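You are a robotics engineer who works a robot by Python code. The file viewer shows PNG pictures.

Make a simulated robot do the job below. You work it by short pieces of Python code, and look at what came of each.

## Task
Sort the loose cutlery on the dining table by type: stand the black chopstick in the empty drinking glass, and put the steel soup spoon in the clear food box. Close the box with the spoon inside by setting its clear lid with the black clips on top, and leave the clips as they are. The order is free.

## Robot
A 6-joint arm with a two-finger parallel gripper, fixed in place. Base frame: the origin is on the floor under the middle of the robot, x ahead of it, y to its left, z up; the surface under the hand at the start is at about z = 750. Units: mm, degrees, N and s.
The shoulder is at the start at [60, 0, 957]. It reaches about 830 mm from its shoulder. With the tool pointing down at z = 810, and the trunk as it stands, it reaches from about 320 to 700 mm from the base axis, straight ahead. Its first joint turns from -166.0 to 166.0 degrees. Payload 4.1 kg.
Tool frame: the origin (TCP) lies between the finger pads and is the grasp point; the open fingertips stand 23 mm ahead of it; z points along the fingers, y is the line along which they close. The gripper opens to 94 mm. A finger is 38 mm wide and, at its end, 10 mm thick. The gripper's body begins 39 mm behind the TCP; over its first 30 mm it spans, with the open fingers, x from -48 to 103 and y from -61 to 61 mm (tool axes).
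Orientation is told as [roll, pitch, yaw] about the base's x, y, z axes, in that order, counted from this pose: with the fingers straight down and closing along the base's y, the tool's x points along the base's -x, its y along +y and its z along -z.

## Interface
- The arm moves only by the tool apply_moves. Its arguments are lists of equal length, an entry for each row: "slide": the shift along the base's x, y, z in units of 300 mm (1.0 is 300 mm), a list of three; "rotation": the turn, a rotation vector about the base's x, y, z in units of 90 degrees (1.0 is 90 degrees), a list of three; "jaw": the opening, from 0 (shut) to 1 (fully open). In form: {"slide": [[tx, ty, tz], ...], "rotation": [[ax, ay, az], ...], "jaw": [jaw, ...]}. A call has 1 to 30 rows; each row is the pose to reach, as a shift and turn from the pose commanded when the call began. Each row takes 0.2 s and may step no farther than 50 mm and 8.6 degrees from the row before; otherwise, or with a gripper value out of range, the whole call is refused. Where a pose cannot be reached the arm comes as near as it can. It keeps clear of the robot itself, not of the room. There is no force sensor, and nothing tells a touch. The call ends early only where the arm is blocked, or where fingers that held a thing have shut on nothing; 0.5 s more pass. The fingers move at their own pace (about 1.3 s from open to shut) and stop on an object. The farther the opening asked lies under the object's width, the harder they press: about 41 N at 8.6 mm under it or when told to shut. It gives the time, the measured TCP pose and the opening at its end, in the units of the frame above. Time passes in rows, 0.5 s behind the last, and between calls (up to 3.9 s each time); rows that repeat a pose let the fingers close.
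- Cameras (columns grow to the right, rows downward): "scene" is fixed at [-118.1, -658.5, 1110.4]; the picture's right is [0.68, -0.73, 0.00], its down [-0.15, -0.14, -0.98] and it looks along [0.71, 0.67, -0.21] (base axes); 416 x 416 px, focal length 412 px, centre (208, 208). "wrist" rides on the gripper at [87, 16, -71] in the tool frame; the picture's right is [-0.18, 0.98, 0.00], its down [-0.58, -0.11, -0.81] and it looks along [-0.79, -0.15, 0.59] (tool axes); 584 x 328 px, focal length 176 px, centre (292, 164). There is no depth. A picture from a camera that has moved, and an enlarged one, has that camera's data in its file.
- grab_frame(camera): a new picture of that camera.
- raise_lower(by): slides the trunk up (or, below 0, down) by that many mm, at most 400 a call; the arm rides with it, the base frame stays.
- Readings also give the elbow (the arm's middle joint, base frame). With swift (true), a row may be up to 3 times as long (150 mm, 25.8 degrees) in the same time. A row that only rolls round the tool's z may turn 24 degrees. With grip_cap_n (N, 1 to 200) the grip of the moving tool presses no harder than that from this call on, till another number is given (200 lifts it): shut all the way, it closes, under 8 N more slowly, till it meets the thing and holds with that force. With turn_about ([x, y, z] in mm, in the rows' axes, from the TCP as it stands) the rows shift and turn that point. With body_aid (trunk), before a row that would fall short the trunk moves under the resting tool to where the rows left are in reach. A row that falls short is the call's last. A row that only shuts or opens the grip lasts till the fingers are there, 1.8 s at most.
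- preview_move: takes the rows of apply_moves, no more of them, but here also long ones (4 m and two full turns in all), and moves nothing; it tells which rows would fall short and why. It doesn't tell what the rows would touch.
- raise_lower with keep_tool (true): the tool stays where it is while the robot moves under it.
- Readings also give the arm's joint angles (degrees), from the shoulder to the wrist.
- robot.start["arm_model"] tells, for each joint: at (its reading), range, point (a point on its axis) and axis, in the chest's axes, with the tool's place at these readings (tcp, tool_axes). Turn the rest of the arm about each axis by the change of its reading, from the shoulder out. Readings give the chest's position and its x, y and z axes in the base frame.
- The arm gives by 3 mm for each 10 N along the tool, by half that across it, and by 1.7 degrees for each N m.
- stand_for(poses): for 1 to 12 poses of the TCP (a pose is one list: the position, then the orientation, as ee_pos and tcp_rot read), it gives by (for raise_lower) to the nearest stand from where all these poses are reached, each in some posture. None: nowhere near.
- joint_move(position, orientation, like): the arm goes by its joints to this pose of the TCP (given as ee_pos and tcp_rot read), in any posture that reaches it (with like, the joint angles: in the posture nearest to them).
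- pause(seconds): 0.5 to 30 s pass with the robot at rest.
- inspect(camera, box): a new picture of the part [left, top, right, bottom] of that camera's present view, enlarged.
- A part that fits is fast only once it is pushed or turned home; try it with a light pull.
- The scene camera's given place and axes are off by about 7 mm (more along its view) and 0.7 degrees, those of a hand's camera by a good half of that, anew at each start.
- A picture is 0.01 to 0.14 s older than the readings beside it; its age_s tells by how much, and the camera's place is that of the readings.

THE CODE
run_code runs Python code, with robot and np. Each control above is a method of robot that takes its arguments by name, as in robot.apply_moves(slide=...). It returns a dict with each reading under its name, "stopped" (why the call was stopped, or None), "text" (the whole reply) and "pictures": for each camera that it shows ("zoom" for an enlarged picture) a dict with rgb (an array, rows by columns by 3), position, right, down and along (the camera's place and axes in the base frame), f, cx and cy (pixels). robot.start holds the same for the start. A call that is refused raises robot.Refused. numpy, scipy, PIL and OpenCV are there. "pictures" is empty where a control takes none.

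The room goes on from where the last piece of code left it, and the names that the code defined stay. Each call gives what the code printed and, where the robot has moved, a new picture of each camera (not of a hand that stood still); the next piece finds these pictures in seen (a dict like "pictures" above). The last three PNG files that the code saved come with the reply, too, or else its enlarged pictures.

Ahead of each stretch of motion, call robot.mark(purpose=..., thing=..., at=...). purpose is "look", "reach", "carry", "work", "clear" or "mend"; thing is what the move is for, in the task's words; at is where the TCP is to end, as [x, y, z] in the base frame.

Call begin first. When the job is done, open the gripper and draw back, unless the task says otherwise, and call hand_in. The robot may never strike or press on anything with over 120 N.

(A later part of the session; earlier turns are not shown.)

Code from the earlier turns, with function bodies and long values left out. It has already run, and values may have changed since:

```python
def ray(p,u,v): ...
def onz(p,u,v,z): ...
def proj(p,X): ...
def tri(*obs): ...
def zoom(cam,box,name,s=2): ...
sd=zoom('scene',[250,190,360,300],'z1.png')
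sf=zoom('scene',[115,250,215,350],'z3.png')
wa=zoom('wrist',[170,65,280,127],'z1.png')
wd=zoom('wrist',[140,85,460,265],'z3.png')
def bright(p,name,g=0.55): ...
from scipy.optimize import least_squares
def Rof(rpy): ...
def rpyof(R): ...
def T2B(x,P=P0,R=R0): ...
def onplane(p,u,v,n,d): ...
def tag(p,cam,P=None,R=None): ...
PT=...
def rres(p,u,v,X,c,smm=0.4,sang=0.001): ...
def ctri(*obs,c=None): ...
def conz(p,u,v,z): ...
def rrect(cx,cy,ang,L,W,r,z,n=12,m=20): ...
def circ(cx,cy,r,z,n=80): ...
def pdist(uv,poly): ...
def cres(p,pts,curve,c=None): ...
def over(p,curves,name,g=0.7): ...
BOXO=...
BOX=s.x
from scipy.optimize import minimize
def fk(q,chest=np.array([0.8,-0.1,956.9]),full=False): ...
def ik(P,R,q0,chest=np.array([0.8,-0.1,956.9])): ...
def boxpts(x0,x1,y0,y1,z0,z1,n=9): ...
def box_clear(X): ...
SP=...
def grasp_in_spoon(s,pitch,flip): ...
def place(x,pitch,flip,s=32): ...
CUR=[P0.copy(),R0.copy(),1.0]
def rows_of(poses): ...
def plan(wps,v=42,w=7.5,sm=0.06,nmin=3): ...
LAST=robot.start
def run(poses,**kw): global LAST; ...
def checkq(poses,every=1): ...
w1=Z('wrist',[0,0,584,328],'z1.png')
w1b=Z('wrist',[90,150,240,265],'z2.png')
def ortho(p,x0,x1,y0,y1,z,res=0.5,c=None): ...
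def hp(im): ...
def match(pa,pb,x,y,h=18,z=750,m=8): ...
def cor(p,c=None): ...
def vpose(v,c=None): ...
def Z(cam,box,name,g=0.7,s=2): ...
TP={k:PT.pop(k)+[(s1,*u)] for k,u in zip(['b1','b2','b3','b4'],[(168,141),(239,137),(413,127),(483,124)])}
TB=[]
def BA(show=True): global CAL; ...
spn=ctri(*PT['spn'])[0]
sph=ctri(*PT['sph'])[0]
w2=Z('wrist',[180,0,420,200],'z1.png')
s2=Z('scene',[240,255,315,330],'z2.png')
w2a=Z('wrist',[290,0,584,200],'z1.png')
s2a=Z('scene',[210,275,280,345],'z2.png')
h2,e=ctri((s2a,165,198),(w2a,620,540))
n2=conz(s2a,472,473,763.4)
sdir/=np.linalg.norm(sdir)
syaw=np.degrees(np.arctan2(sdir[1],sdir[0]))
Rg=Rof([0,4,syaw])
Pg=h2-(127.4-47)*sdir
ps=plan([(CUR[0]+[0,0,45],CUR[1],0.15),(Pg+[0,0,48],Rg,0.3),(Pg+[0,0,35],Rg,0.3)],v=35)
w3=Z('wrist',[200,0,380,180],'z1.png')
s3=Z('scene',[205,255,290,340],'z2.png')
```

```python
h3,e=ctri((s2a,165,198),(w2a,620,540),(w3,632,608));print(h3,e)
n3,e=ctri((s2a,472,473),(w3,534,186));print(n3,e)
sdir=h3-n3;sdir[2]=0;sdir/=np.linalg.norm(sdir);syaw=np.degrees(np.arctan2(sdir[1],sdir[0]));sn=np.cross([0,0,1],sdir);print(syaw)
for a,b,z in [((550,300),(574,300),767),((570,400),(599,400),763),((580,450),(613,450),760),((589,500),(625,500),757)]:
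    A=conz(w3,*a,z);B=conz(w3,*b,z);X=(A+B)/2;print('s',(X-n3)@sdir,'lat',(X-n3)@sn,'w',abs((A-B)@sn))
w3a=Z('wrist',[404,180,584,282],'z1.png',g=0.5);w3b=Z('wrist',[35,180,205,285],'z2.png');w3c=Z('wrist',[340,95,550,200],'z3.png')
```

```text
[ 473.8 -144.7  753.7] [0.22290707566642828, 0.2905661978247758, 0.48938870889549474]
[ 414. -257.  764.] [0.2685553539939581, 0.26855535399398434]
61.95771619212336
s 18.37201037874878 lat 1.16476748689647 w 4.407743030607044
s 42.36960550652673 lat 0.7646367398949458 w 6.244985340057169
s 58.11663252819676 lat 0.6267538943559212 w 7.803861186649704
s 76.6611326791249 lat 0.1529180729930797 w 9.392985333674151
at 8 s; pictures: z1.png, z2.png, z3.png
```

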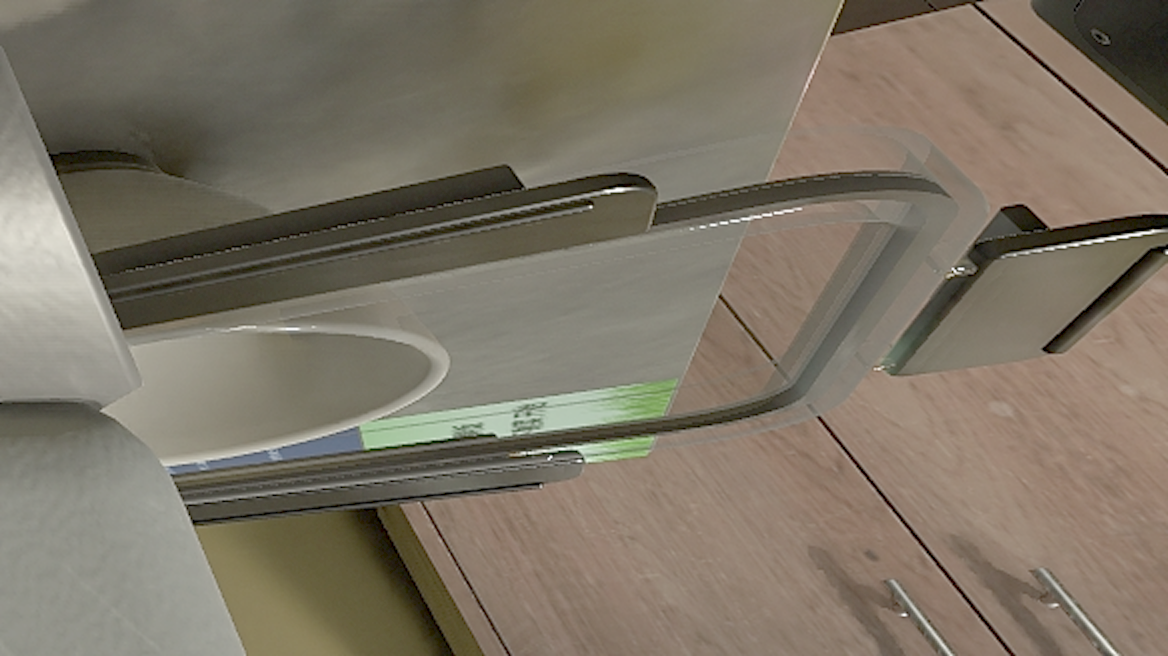

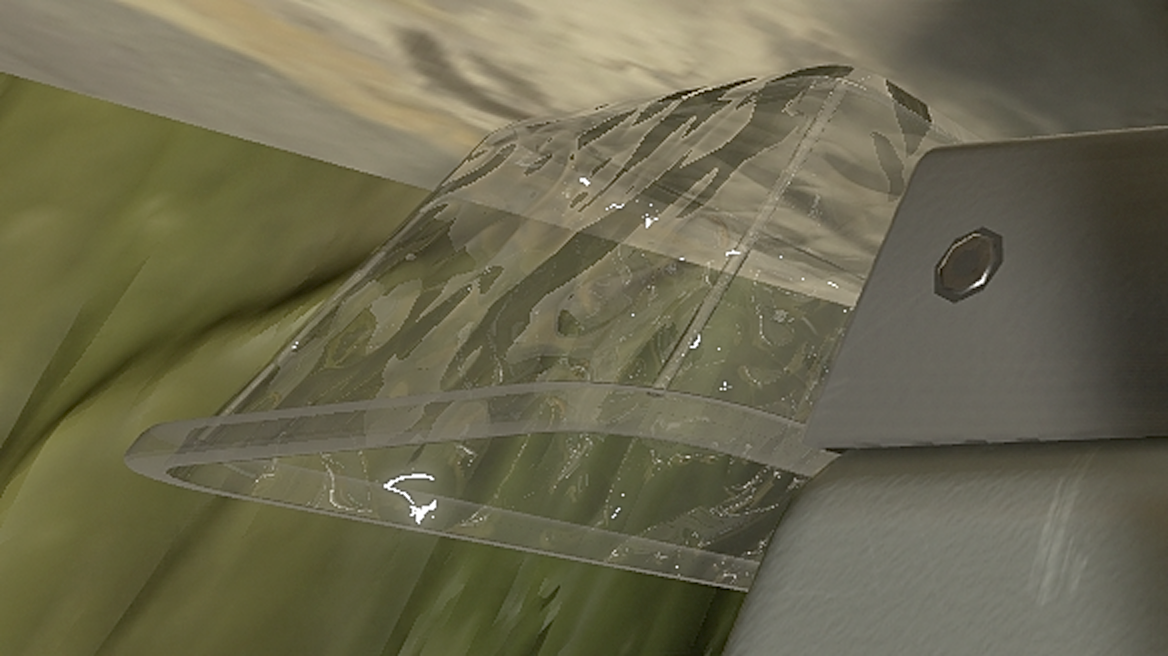

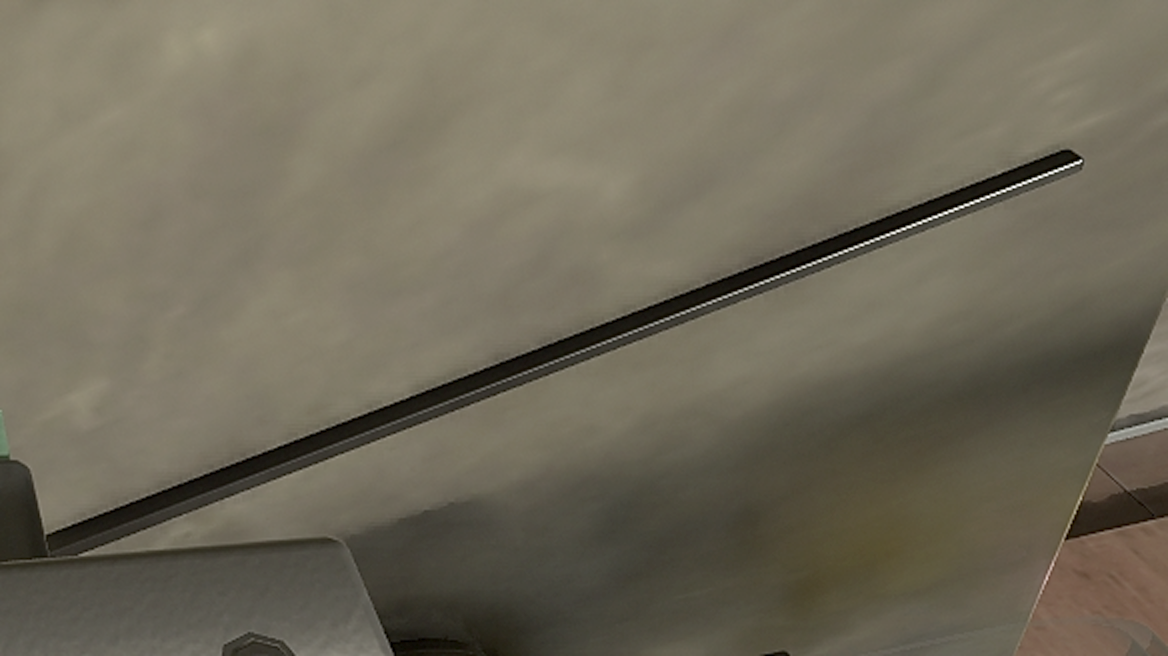

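```python
Rg=Rof([0,4,syaw]);Pg=n3+48*sdir+0.5*sn;Pg[2]=775.8
robot.mark(purpose='mend',thing='steel soup spoon',at=Pg.tolist())
ps=plan([(Pg,Rg,0.22)],v=20)+[(Pg,Rg,0.0)]
run(ps,grip_cap_n=7)
w4=Z('wrist',[200,0,380,180],'z1.png');s4=Z('scene',[210,270,280,340],'z2.png')
```

```text
10.2 [437.4, -213.2, 776.2] [0.2, 4.1, 62.0] open 7.9 q [27.8, 33.2, 0.0, 109.5, -6.7, 37.7, -84.5] chest [0.8, -0.1, 956.9] | cmd [ 436.1 -214.4  775.8] [ 0.  4. 62.]
at 10 s; pictures: scene, wrist, z1.png, z2.png
```

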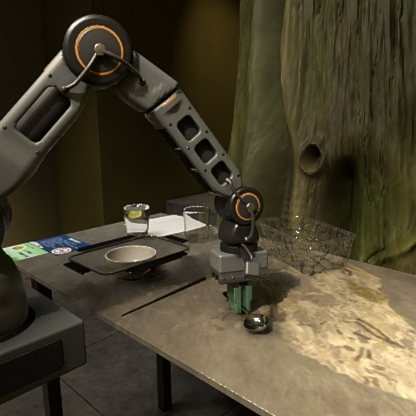

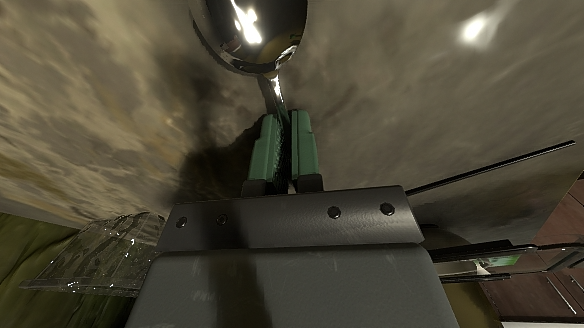

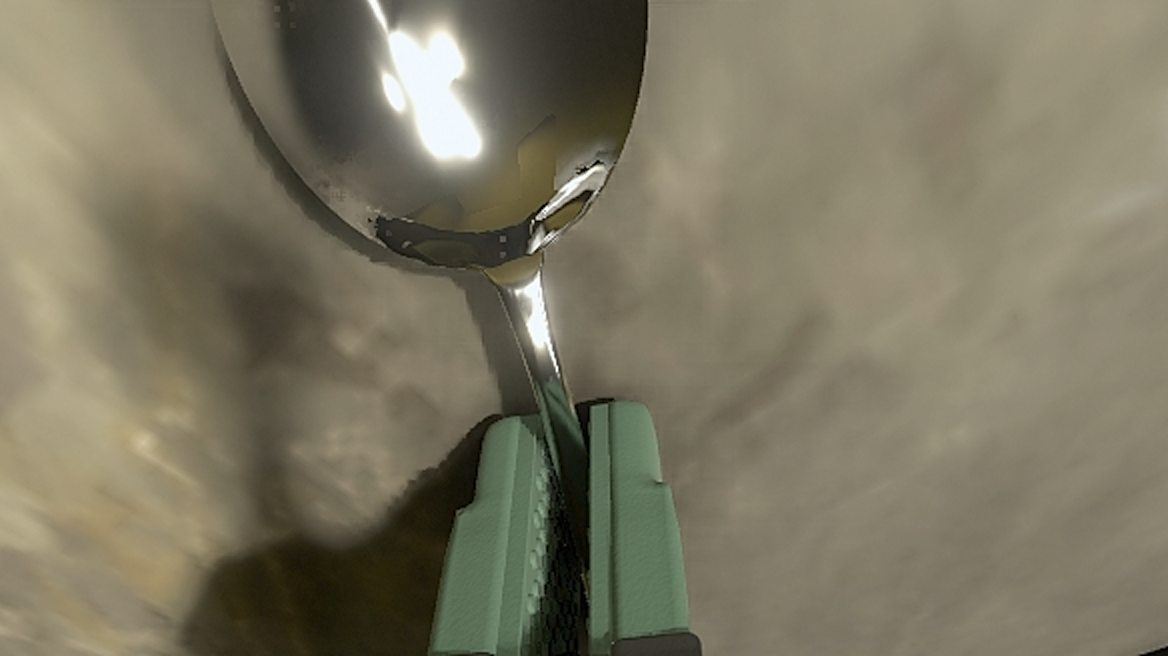

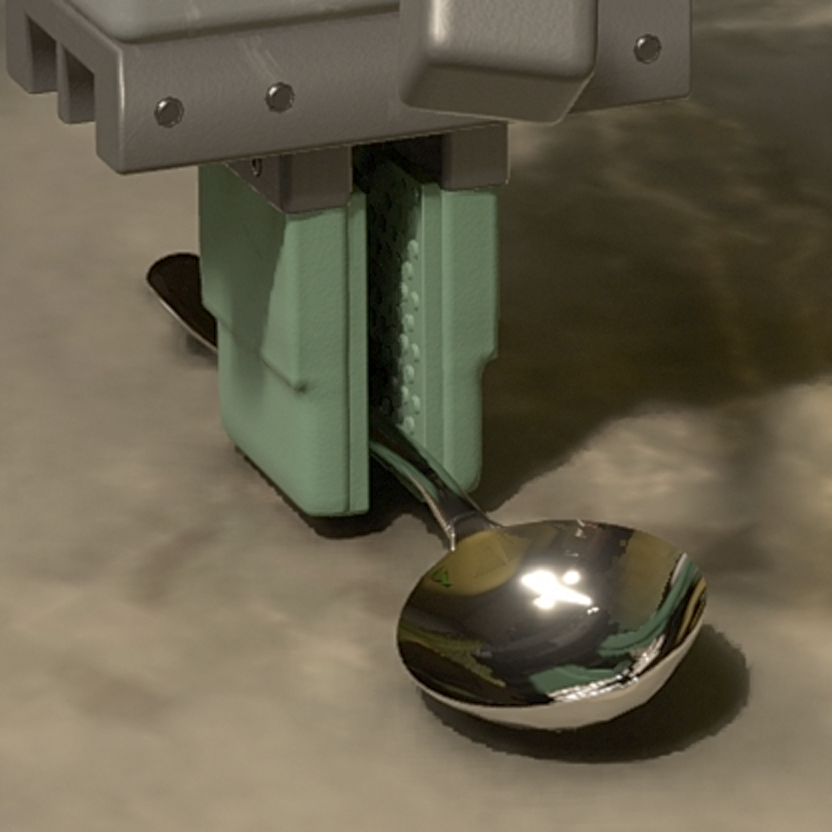

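```python
w4a=Z('wrist',[404,210,584,312],'z1.png',g=0.5);w4b=Z('wrist',[10,200,190,305],'z2.png')
Pl=np.array([480,-207,850.])
robot.mark(purpose='carry',thing='steel soup spoon',at=[740,-155,808])
run(plan([(CUR[0]+[0,0,30],CUR[1],0),(Pl,Rof([-4,4,64]),0)],v=25),grip_cap_n=10)
s5=Z('scene',[200,215,310,325],'z3.png')
```

```text
11.9 [480.0, -205.6, 848.2] [-3.7, 3.7, 63.9] open 7.9 q [24.6, 27.7, 0.0, 103.1, -5.6, 45.7, -84.9] chest [0.8, -0.0, 956.9] | cmd [ 480. -207.  850.] [-4.  4. 64.]
at 12 s; pictures: scene, wrist, z1.png, z2.png, z3.png
```

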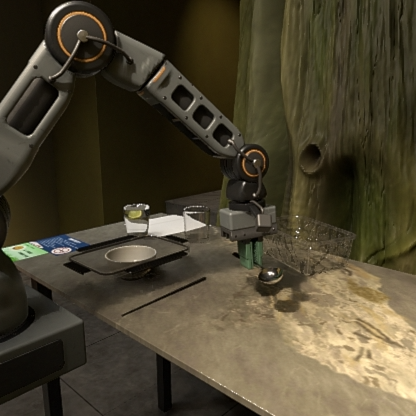

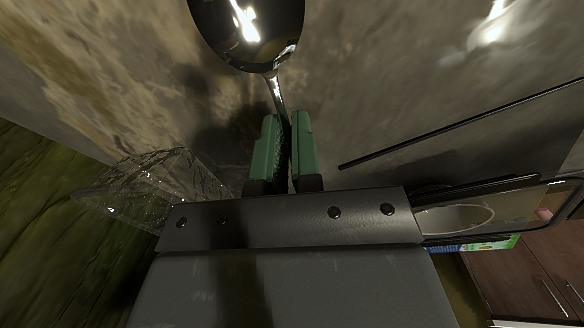

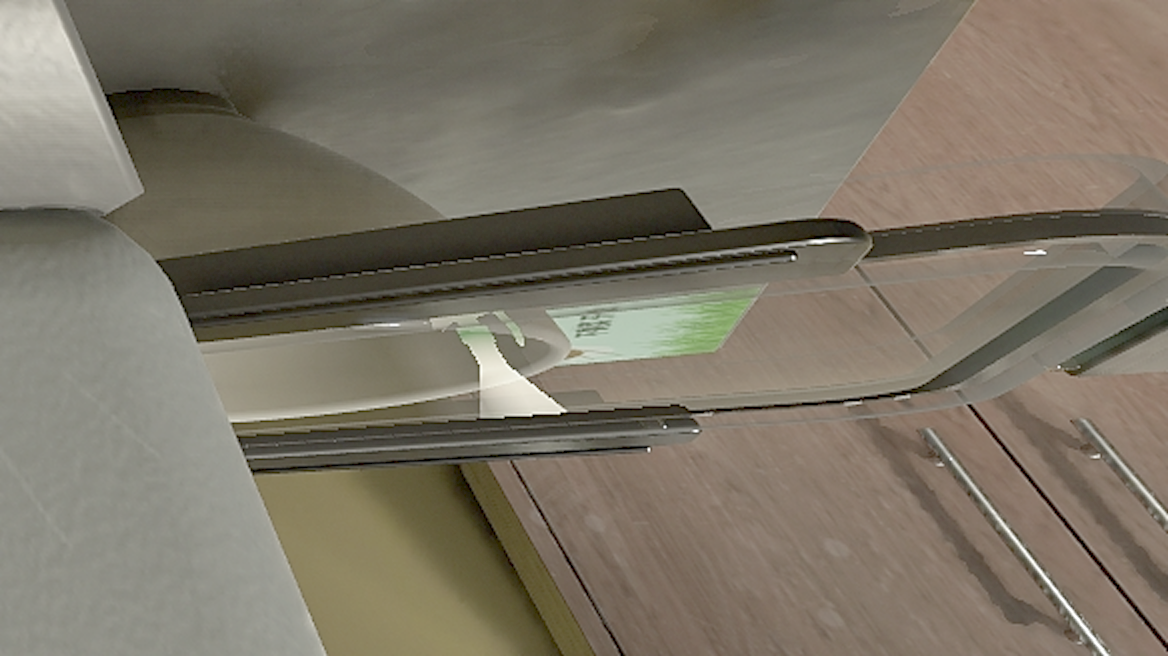

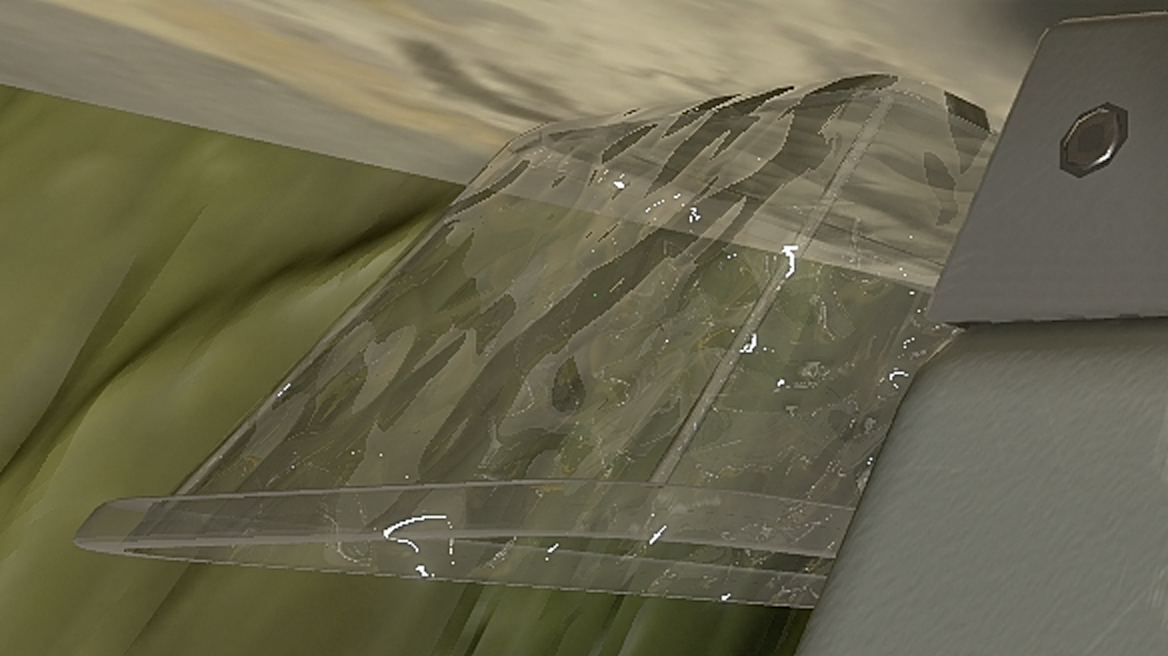

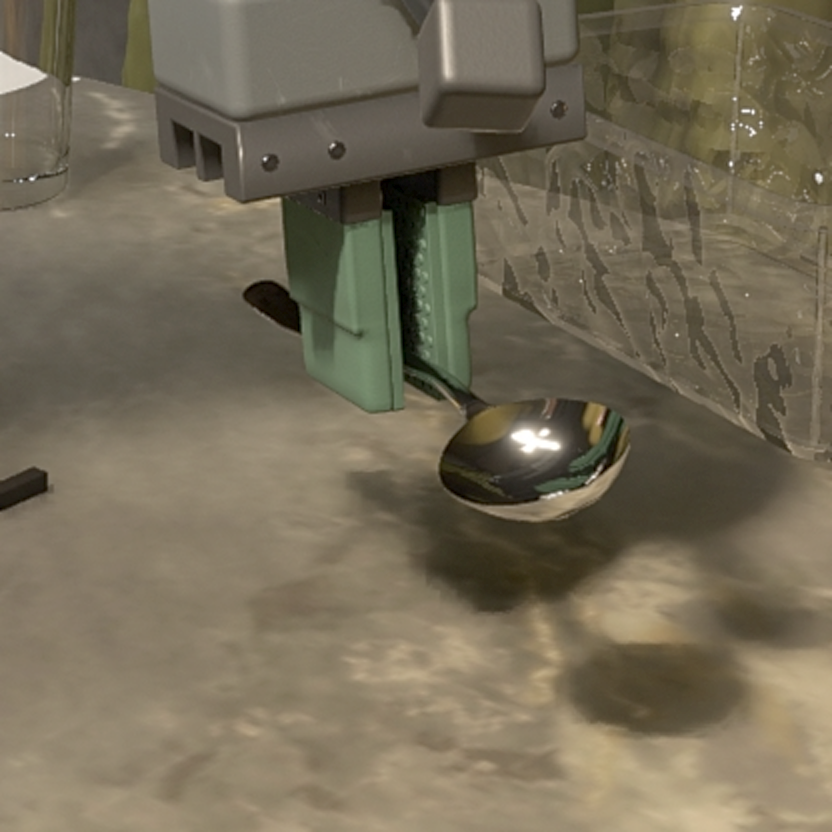

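```python
w5b=Z('wrist',[60,138,240,248],'z1.png');w5a=Z('wrist',[404,160,584,262],'z2.png',g=0.5)
for p,us in [(s2,[(224,85),(321,77),(554,61),(648,55)]),(s3,[(188,62),(281,50),None,(587,14)]),(s4,[(169,110),(280,97),None,(648,48)]),(s5,[(269,161),(336,149),None,(559,108)])]:
    for k,u in zip(['b1','b2','b3','b4'],us):
        if u: TP[k].append((p,*u))
PT['h2']=[(s2a,165,198),(w2a,620,540),(w3,632,608)];PT['n2']=[(s2a,472,473),(w3,534,186)]
PT['thin']=[(sf,61,544),(w3c,1081,161)]
for pa,pb,x,y in [(w2,wa,500,-195),(w2,w1,500,-195),(w2a,w1,500,-195),(w2,s2,500,-195),(w2,s2a,500,-195),(w1b,wd,700,-290),(w1b,sd,700,-290),(w3b,sd,700,-280),(w5b,sd,700,-290)]:
    d,sc_=match(pa,pb,x,y);print(x,y,d,sc_)
    if sc_>0.75: TB.append([(pa,*proj(cor(pa),[x,y,750])),(pb,*proj(cor(pb),[x+d[0],y+d[1],750]))])
BA()
BOXO+=[(w3b,[(124,462),(200,492),(450,538),(740,590)]),(w4b,[(75,542),(200,564),(500,586),(800,607)]),(w1b,[(232,445),(300,513),(500,611)])]
s=least_squares(lambda x:np.concatenate([cres(p,u,rrect(*x)) for p,u in BOXO]+[[(x[5]-20)/10]]),BOX)
BOX=s.x;print(BOX,s.fun)
over(w5b,[rrect(*BOX)],'z3.png')
```

```text
500 -195 [1.5 0.5] 0.9834024906158447
500 -195 [1.5 0. ] 0.9675365090370178
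500 -195 [1.5 0. ] 0.968940258026123
500 -195 [-7.5  8. ] 0.19400504231452942
500 -195 [ 0.5 -1. ] 0.9868736863136292
700 -290 [5.5 6.5] 0.1290755271911621
700 -290 [7.  3.5] 0.1924806833267212
700 -280 [8. 2.] 0.2414674013853073
700 -290 [-1. -8.] 0.22500964999198914
cal [-6.22, -2.36, 1.99, -0.52, 0.79, 0.05, 0.97, 1.16, 1.02, -0.06, -0.0, -0.01, -0.18, 0.19, -0.16, -0.03, 0.01, -0.0, 0.02, -0.98, 0.18, 0.05, -0.0, 0.03, -0.02, 0.33, 0.0, 0.2, -0.05, -0.02, 0.0, -0.03, 0.18, -0.05, 0.03, -0.02, -0.01, 0.12, -0.23, -0.09, 0.01, 0.0, 0.0, -0.07, 0.04, -0.08, -0.0, -0.01, -0.0] cost 18.25665450044369
chop [500.4 -66.5 755.8] [0.2 0.2 0.1]
sph [ 574.9 -169.8  751.5] [0.2 0.6 0.6]
spn [ 501.3 -273.7  763.6] [0.4 0.5 0.2]
cR [480.1 -15.7 809.9] [1.6 1.  0.9]
cL [480.4 153.3 809.2] [0.2 0.1 0.1]
cF1 [523.9  31.3 809.4] [0.7 0.3 0.6]
cF2 [524.6 106.  809.7] [0.1 0.1 0.1]
h2 [ 474.2 -143.9  753. ] [0.3 0.2 0.6]
n2 [ 413.7 -256.7  764.2] [0. 0.]
thin [272.  -73.6 752.1] [0.2 0.2]
[ 761.7 -154.4   68.   235.2  155.8   29.   833.1] [ 0.1 -0.  -0.2 -0.7 -0.1  0.  -0.  -0.2  0.7  0.5 -0.3 -0.1  0.5  0.6
 -0.6 -0.6 -1.  -0.9 -1.1  0.1  0.7  0.6  0.2 -0.1  0.6  0.4  0.9]
at 12 s; pictures: z1.png, z2.png, z3.png
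```

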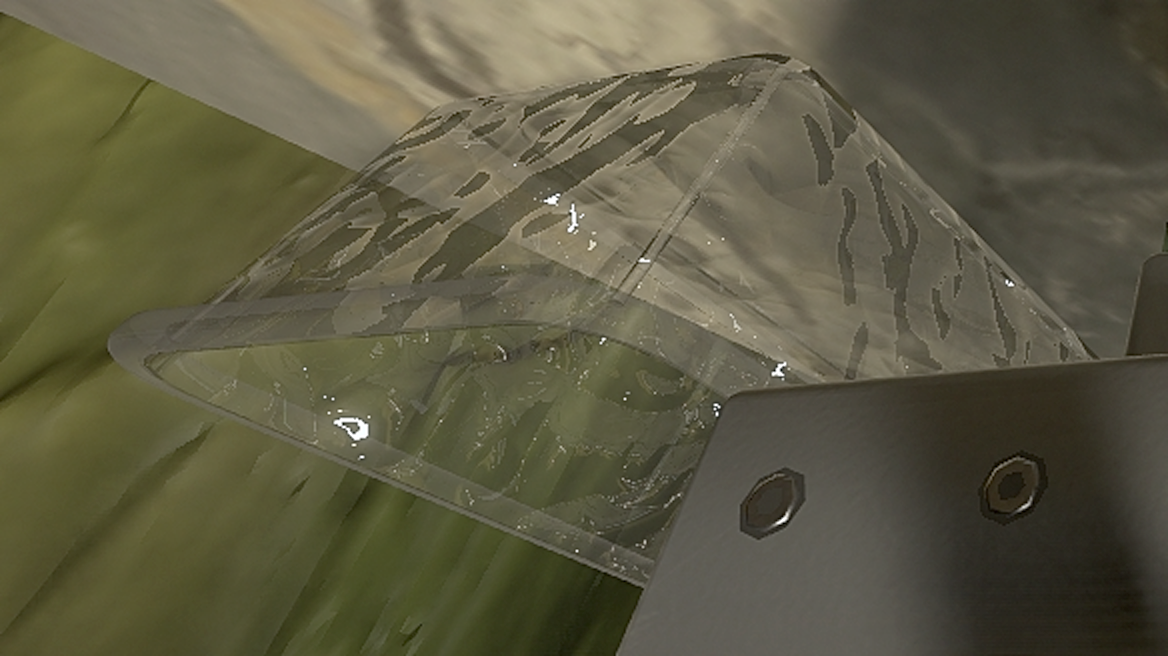

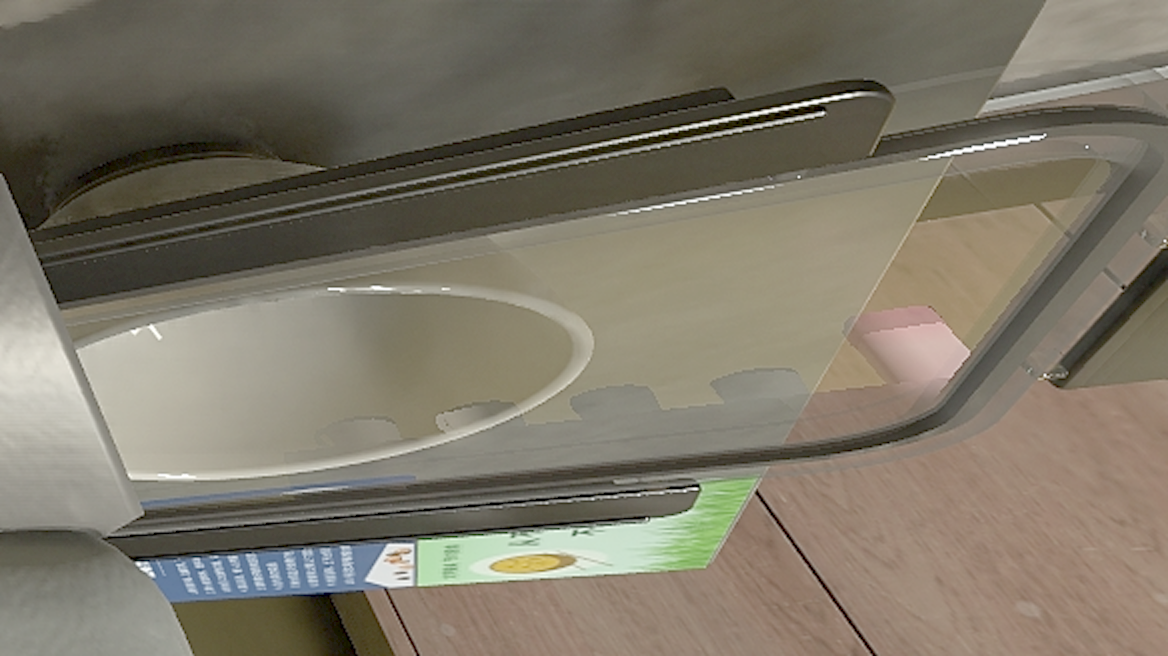

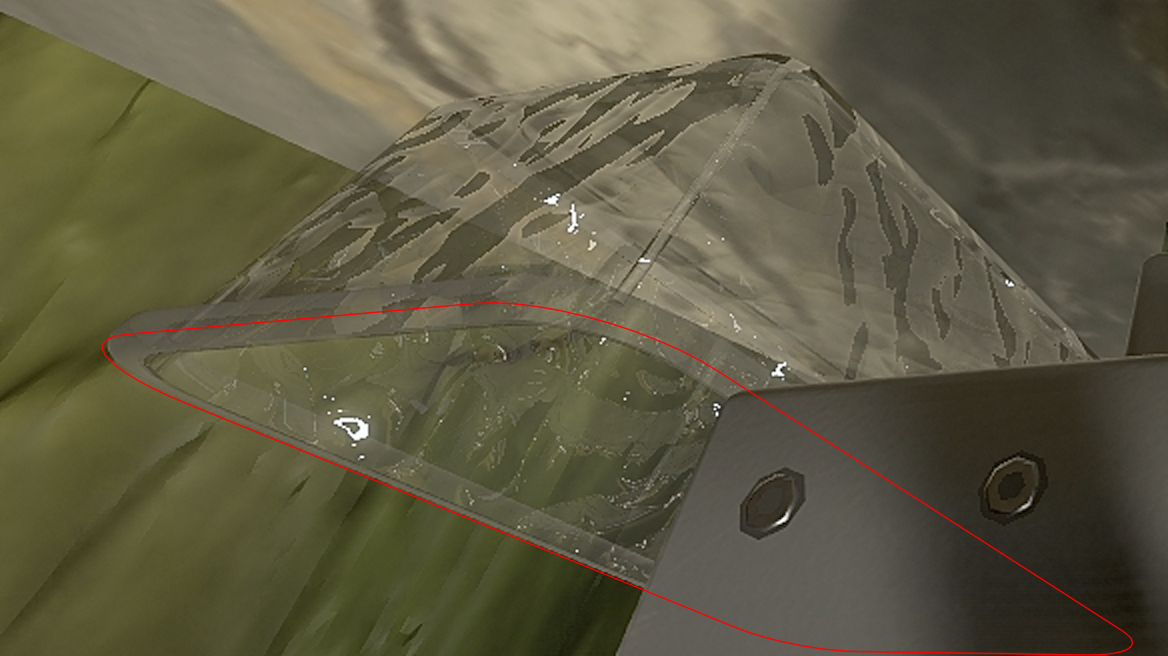

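```python
GP=np.vstack([boxpts(-19,19,-26,26,-39,23,15),boxpts(-25,25,-49,49,-92,-39,21),boxpts(-35,35,-35,35,-150,-92),boxpts(70,106,-2,34,-97,-54,11)])
def box_clear(X):
    a=np.radians(BOX[2]);d=X[:,:2]-BOX[:2];H=BOX[6]
    u=np.abs(d@[np.cos(a),np.sin(a)]);v=np.abs(d@[-np.sin(a),np.cos(a)]);z=X[:,2]
    ins=4+(H-np.minimum(z,H))*0.09
    qx=u-(BOX[3]/2-ins-20);qy=v-(BOX[4]/2-ins-20)
    sd_=np.hypot(np.maximum(qx,0),np.maximum(qy,0))+np.minimum(np.maximum(qx,qy),0)-20
    return np.hypot(np.abs(sd_),np.maximum(z-H+4,0))-4, sd_
Rt=Rof([0,4,0]);SPr=SP.copy();SPr[:,2]-=SPr[:,1]*0.3
SPT=(SPr-[49.5,0,26])@Rt
def con(x):
    P=x[:3];R=Rof(x[3:]);G=GP@R.T+P;S=SPT@R.T+P
    c,sd_=box_clear(G);c=np.where((sd_>0)&(G[:,2]<833),-np.minimum(sd_,833-G[:,2])-4,c)
    return np.r_[c-6,-box_clear(S)[1]-4-6,S[:,2]-756,644-np.linalg.norm(P-177*R[:,2]-[60.8,0,957])]
for k in (0.002,0.01,0.03):
    r=minimize(lambda x:(SPT@Rof(x[3:]).T+x[:3])[[5,5,5,5,8,9],2].mean()+k*x[3]**2,[740,-155,815,-20,0,68],constraints={'type':'ineq','fun':con},method='SLSQP',options={'maxiter':300})
    print(r.x,con(r.x).min(),(SPT@Rof(r.x[3:]).T+r.x[:3])[[0,5,8]].tolist().__len__(),(SPT@Rof(r.x[3:]).T+r.x[:3])[[5,8],2])
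```

```text
[ 730.6 -143.3  811.5  -12.8   -6.2   69.4] -1.4225634004105814e-09 3 [773.5 798.5]
[ 730.2 -143.8  812.1  -12.6   -7.6   69.5] -1.9953160368402223e-07 3 [772.3 801. ]
[ 732.1 -149.6  814.1   -9.9  -15.2   55.7] -11.039893176779742 3 [765.4 813.7]
at 12 s; pictures: none, as the robot has not moved
```

```python
Pp=np.array([730.2,-143.8,812.1]);Rp=Rof([-12.6,-7.6,69.5])
Pa=np.array([724,-141.5,880.]);Ra=Rof([-14,-5,69])
robot.mark(purpose='carry',thing='steel soup spoon',at=Pp.tolist())
ps=plan([([600,-175,905],Rof([-10,0,67]),0),([712,-144,905],Ra,0),(Pa,Ra,0)],v=32)
print([round(con(np.r_[p,rpyof(r)])[:len(GP)].min(),0) for p,r,j in ps],[round(box_clear(SPT@r.T+p)[0].min()) for p,r,j in ps])
print(robot.preview_move(**rows_of(ps))['text'])
run(ps)
w6=Z('wrist',[0,0,584,328],'z1.png');s6=Z('scene',[245,165,365,285],'z2.png');w6a=Z('wrist',[60,0,420,202],'z3.png')
```

```text
[np.float64(-16.0), np.float64(109.0), np.float64(87.0), np.float64(70.0), np.float64(60.0), np.float64(52.0), np.float64(46.0), np.float64(41.0), np.float64(31.0), np.float64(19.0), np.float64(15.0)] [147, 130, 110, 94, 81, 70, 48, 37, 34, 25, 22]
every row is in reach
14.6 [724.9, -140.3, 881.6] [-13.8, -5.0, 68.8] open 7.9 q [12.6, 64.4, 0.0, 33.0, 2.9, 68.3, -81.6] chest [0.9, -0.1, 956.9] | cmd [ 724.  -141.5  880. ] [-14.  -5.  69.]
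at 15 s; pictures: scene, wrist, z1.png, z2.png, z3.png
```

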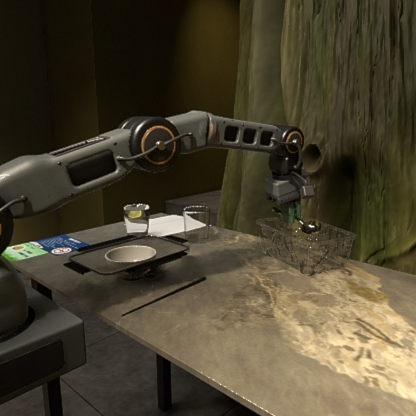

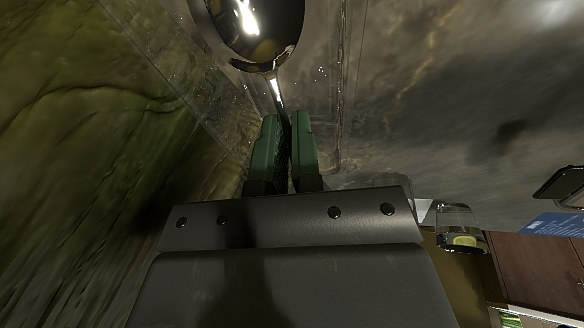

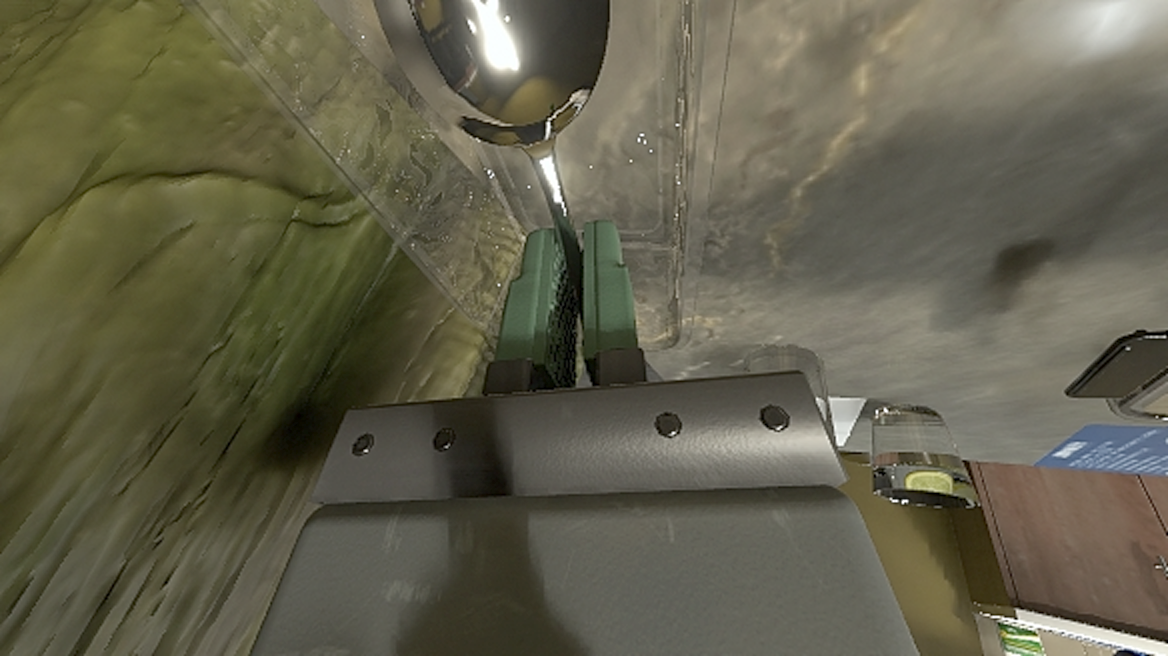

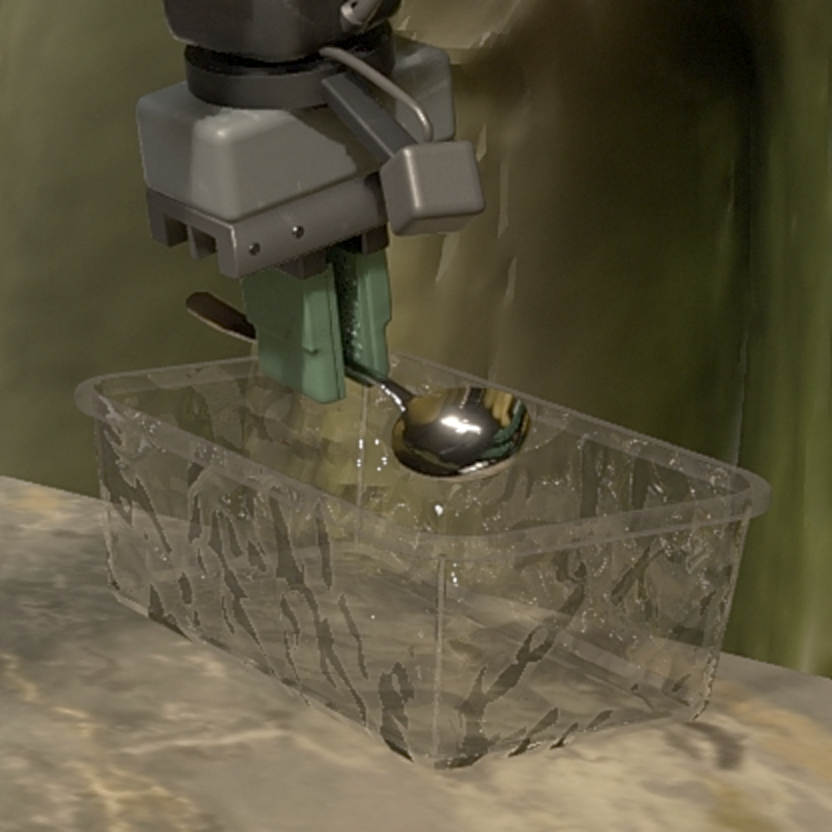

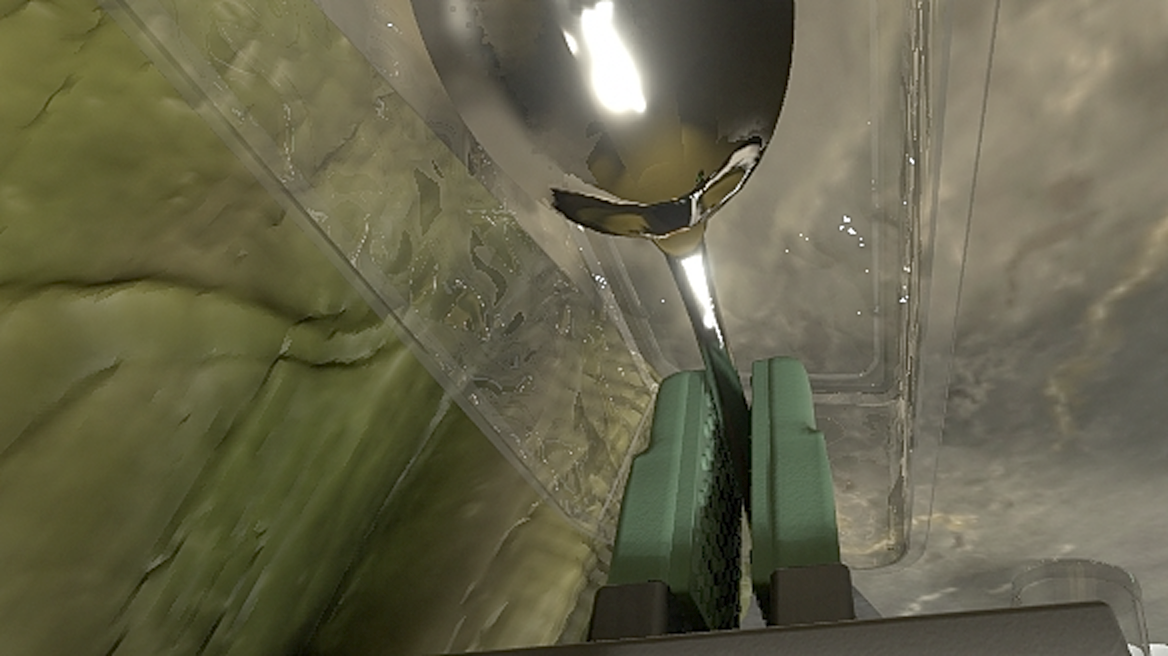

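```python
w6b=Z('wrist',[310,140,430,220],'z2.png');w6c=Z('wrist',[360,160,500,260],'z3.png')
TP['b1'].append((s6,254,248));TP['b2'].append((s6,298,231))
BOXO+=[(w6a,[(103,4),(300,224),(500,449),(998,4),(968,232),(940,450)]),(w5b,[(108,345),(200,407),(400,488),(630,581)])]
def fitbox():
    global BOX
    s=least_squares(lambda x:np.concatenate([cres(p,u,rrect(*x)) for p,u in BOXO]+[[(x[5]-20)/10]]),BOX)
    BOX=s.x;print(BOX,s.fun)
fitbox()
def inner(B,t): return [B[0],B[1],B[2],B[3]-2*t,B[4]-2*t,B[5]-t,B[6]]
over(w6a,[rrect(*BOX),rrect(*inner(BOX,7))],'z1.png');over(w6b,[rrect(*BOX)],'z2.png')
```

```text
[ 762.8 -154.3   68.4  235.2  154.    28.7  832.9] [ 0.3 -0.  -0.2 -0.6  0.  -0.2  0.8 -0.3  0.6  0.5  0.   0.2  1.3  0.5
 -1.2 -0.3 -1.  -0.8 -0.9  0.1  0.9  0.7  0.4  0.3  0.4  0.4  0.4  0.4
  0.6 -0.  -0.3 -0.3 -0.9 -0.5 -0.6 -0.6  0.9]
at 15 s; pictures: z3.png, z1.png, z2.png
```

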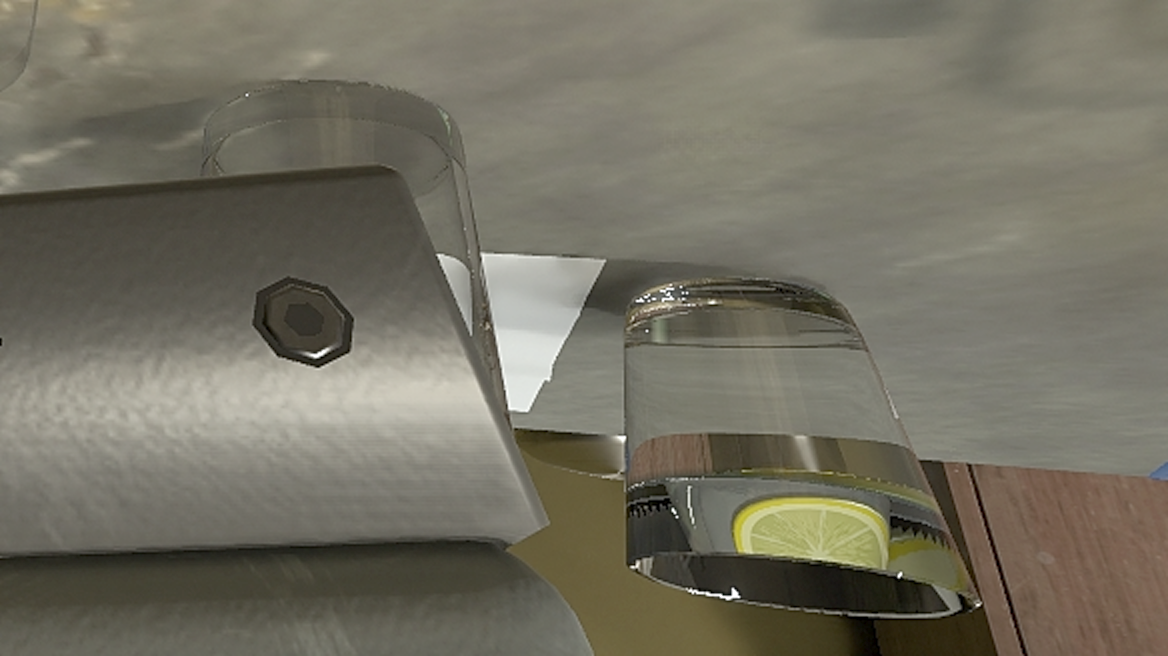

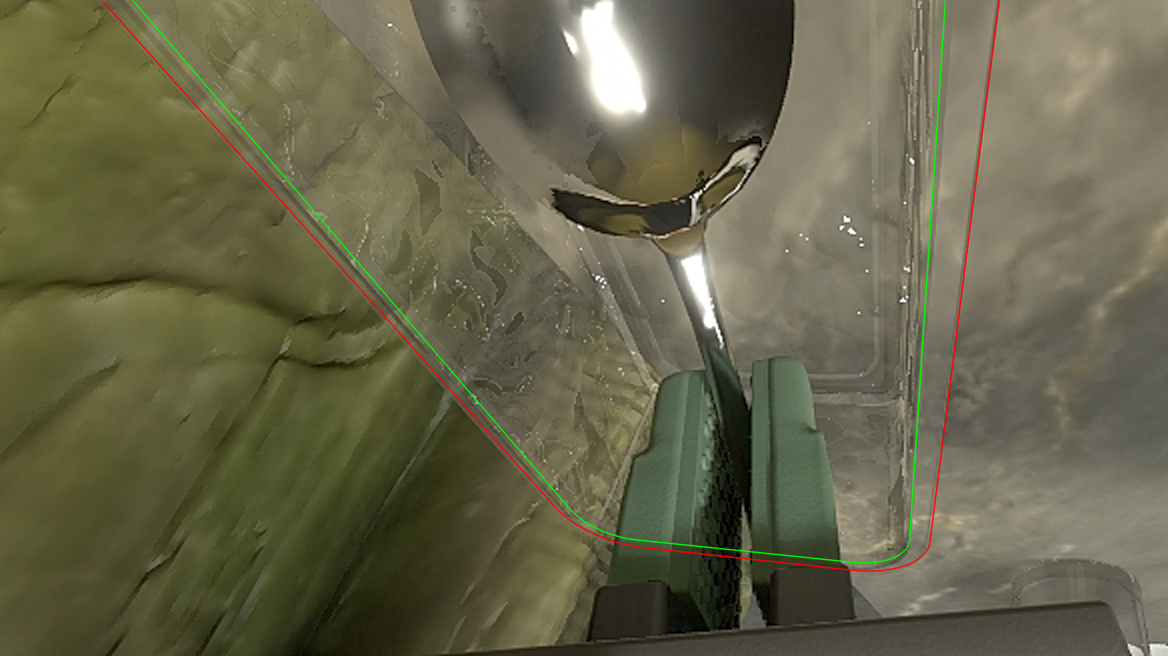

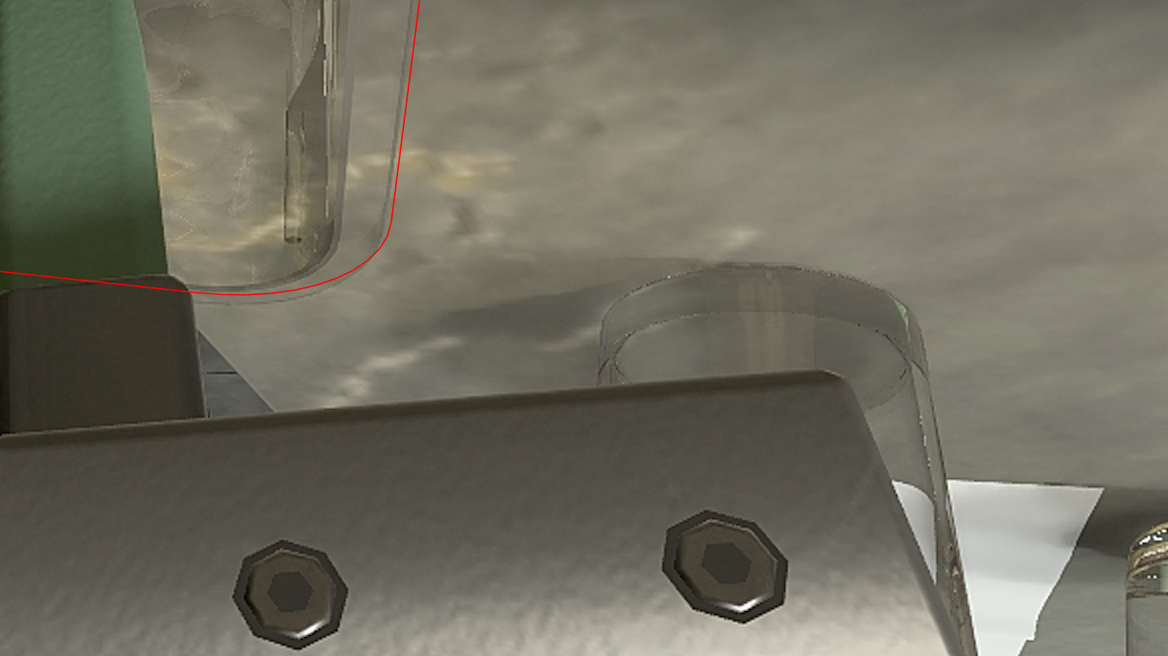

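```python
Pp=np.array([730.8,-144.5,811.5])
ps=plan([(Pp,Rp,0)],v=22)
print([round(con(np.r_[p,rpyof(r)])[:len(GP)].min()+6,1) for p,r,j in ps],[round(box_clear(SPT@r.T+p)[0].min()) for p,r,j in ps])
run(ps)
robot.mark(purpose='clear',thing='steel soup spoon',at=Pa.tolist())
run([(Pp,Rp,0.24)])
w7=Z('wrist',[0,0,584,328],'z1.png');s7=Z('scene',[245,175,365,295],'z2.png');w7a=Z('wrist',[250,0,584,220],'z3.png')
```

```text
[np.float64(17.2), np.float64(10.9), np.float64(8.6), np.float64(6.6), np.float64(5.1), np.float64(4.6)] [19, 10, 8, 7, 6, 5]
16.2 [730.6, -141.0, 811.1] [-12.7, -7.4, 69.6] open 7.9 q [13.3, 71.8, 0.0, 30.8, 6.3, 64.0, -84.3] chest [0.8, -0.1, 956.9] | cmd [ 730.8 -144.5  811.5] [-12.6  -7.6  69.5]
16.9 [730.7, -141.1, 810.8] [-12.6, -7.3, 69.6] open 22.7 q [13.3, 71.9, 0.0, 30.7, 6.3, 64.0, -84.3] chest [0.8, -0.1, 956.9] | cmd [ 730.8 -144.5  811.5] [-12.6  -7.6  69.5]
at 17 s; pictures: scene, wrist, z1.png, z2.png, z3.png
```

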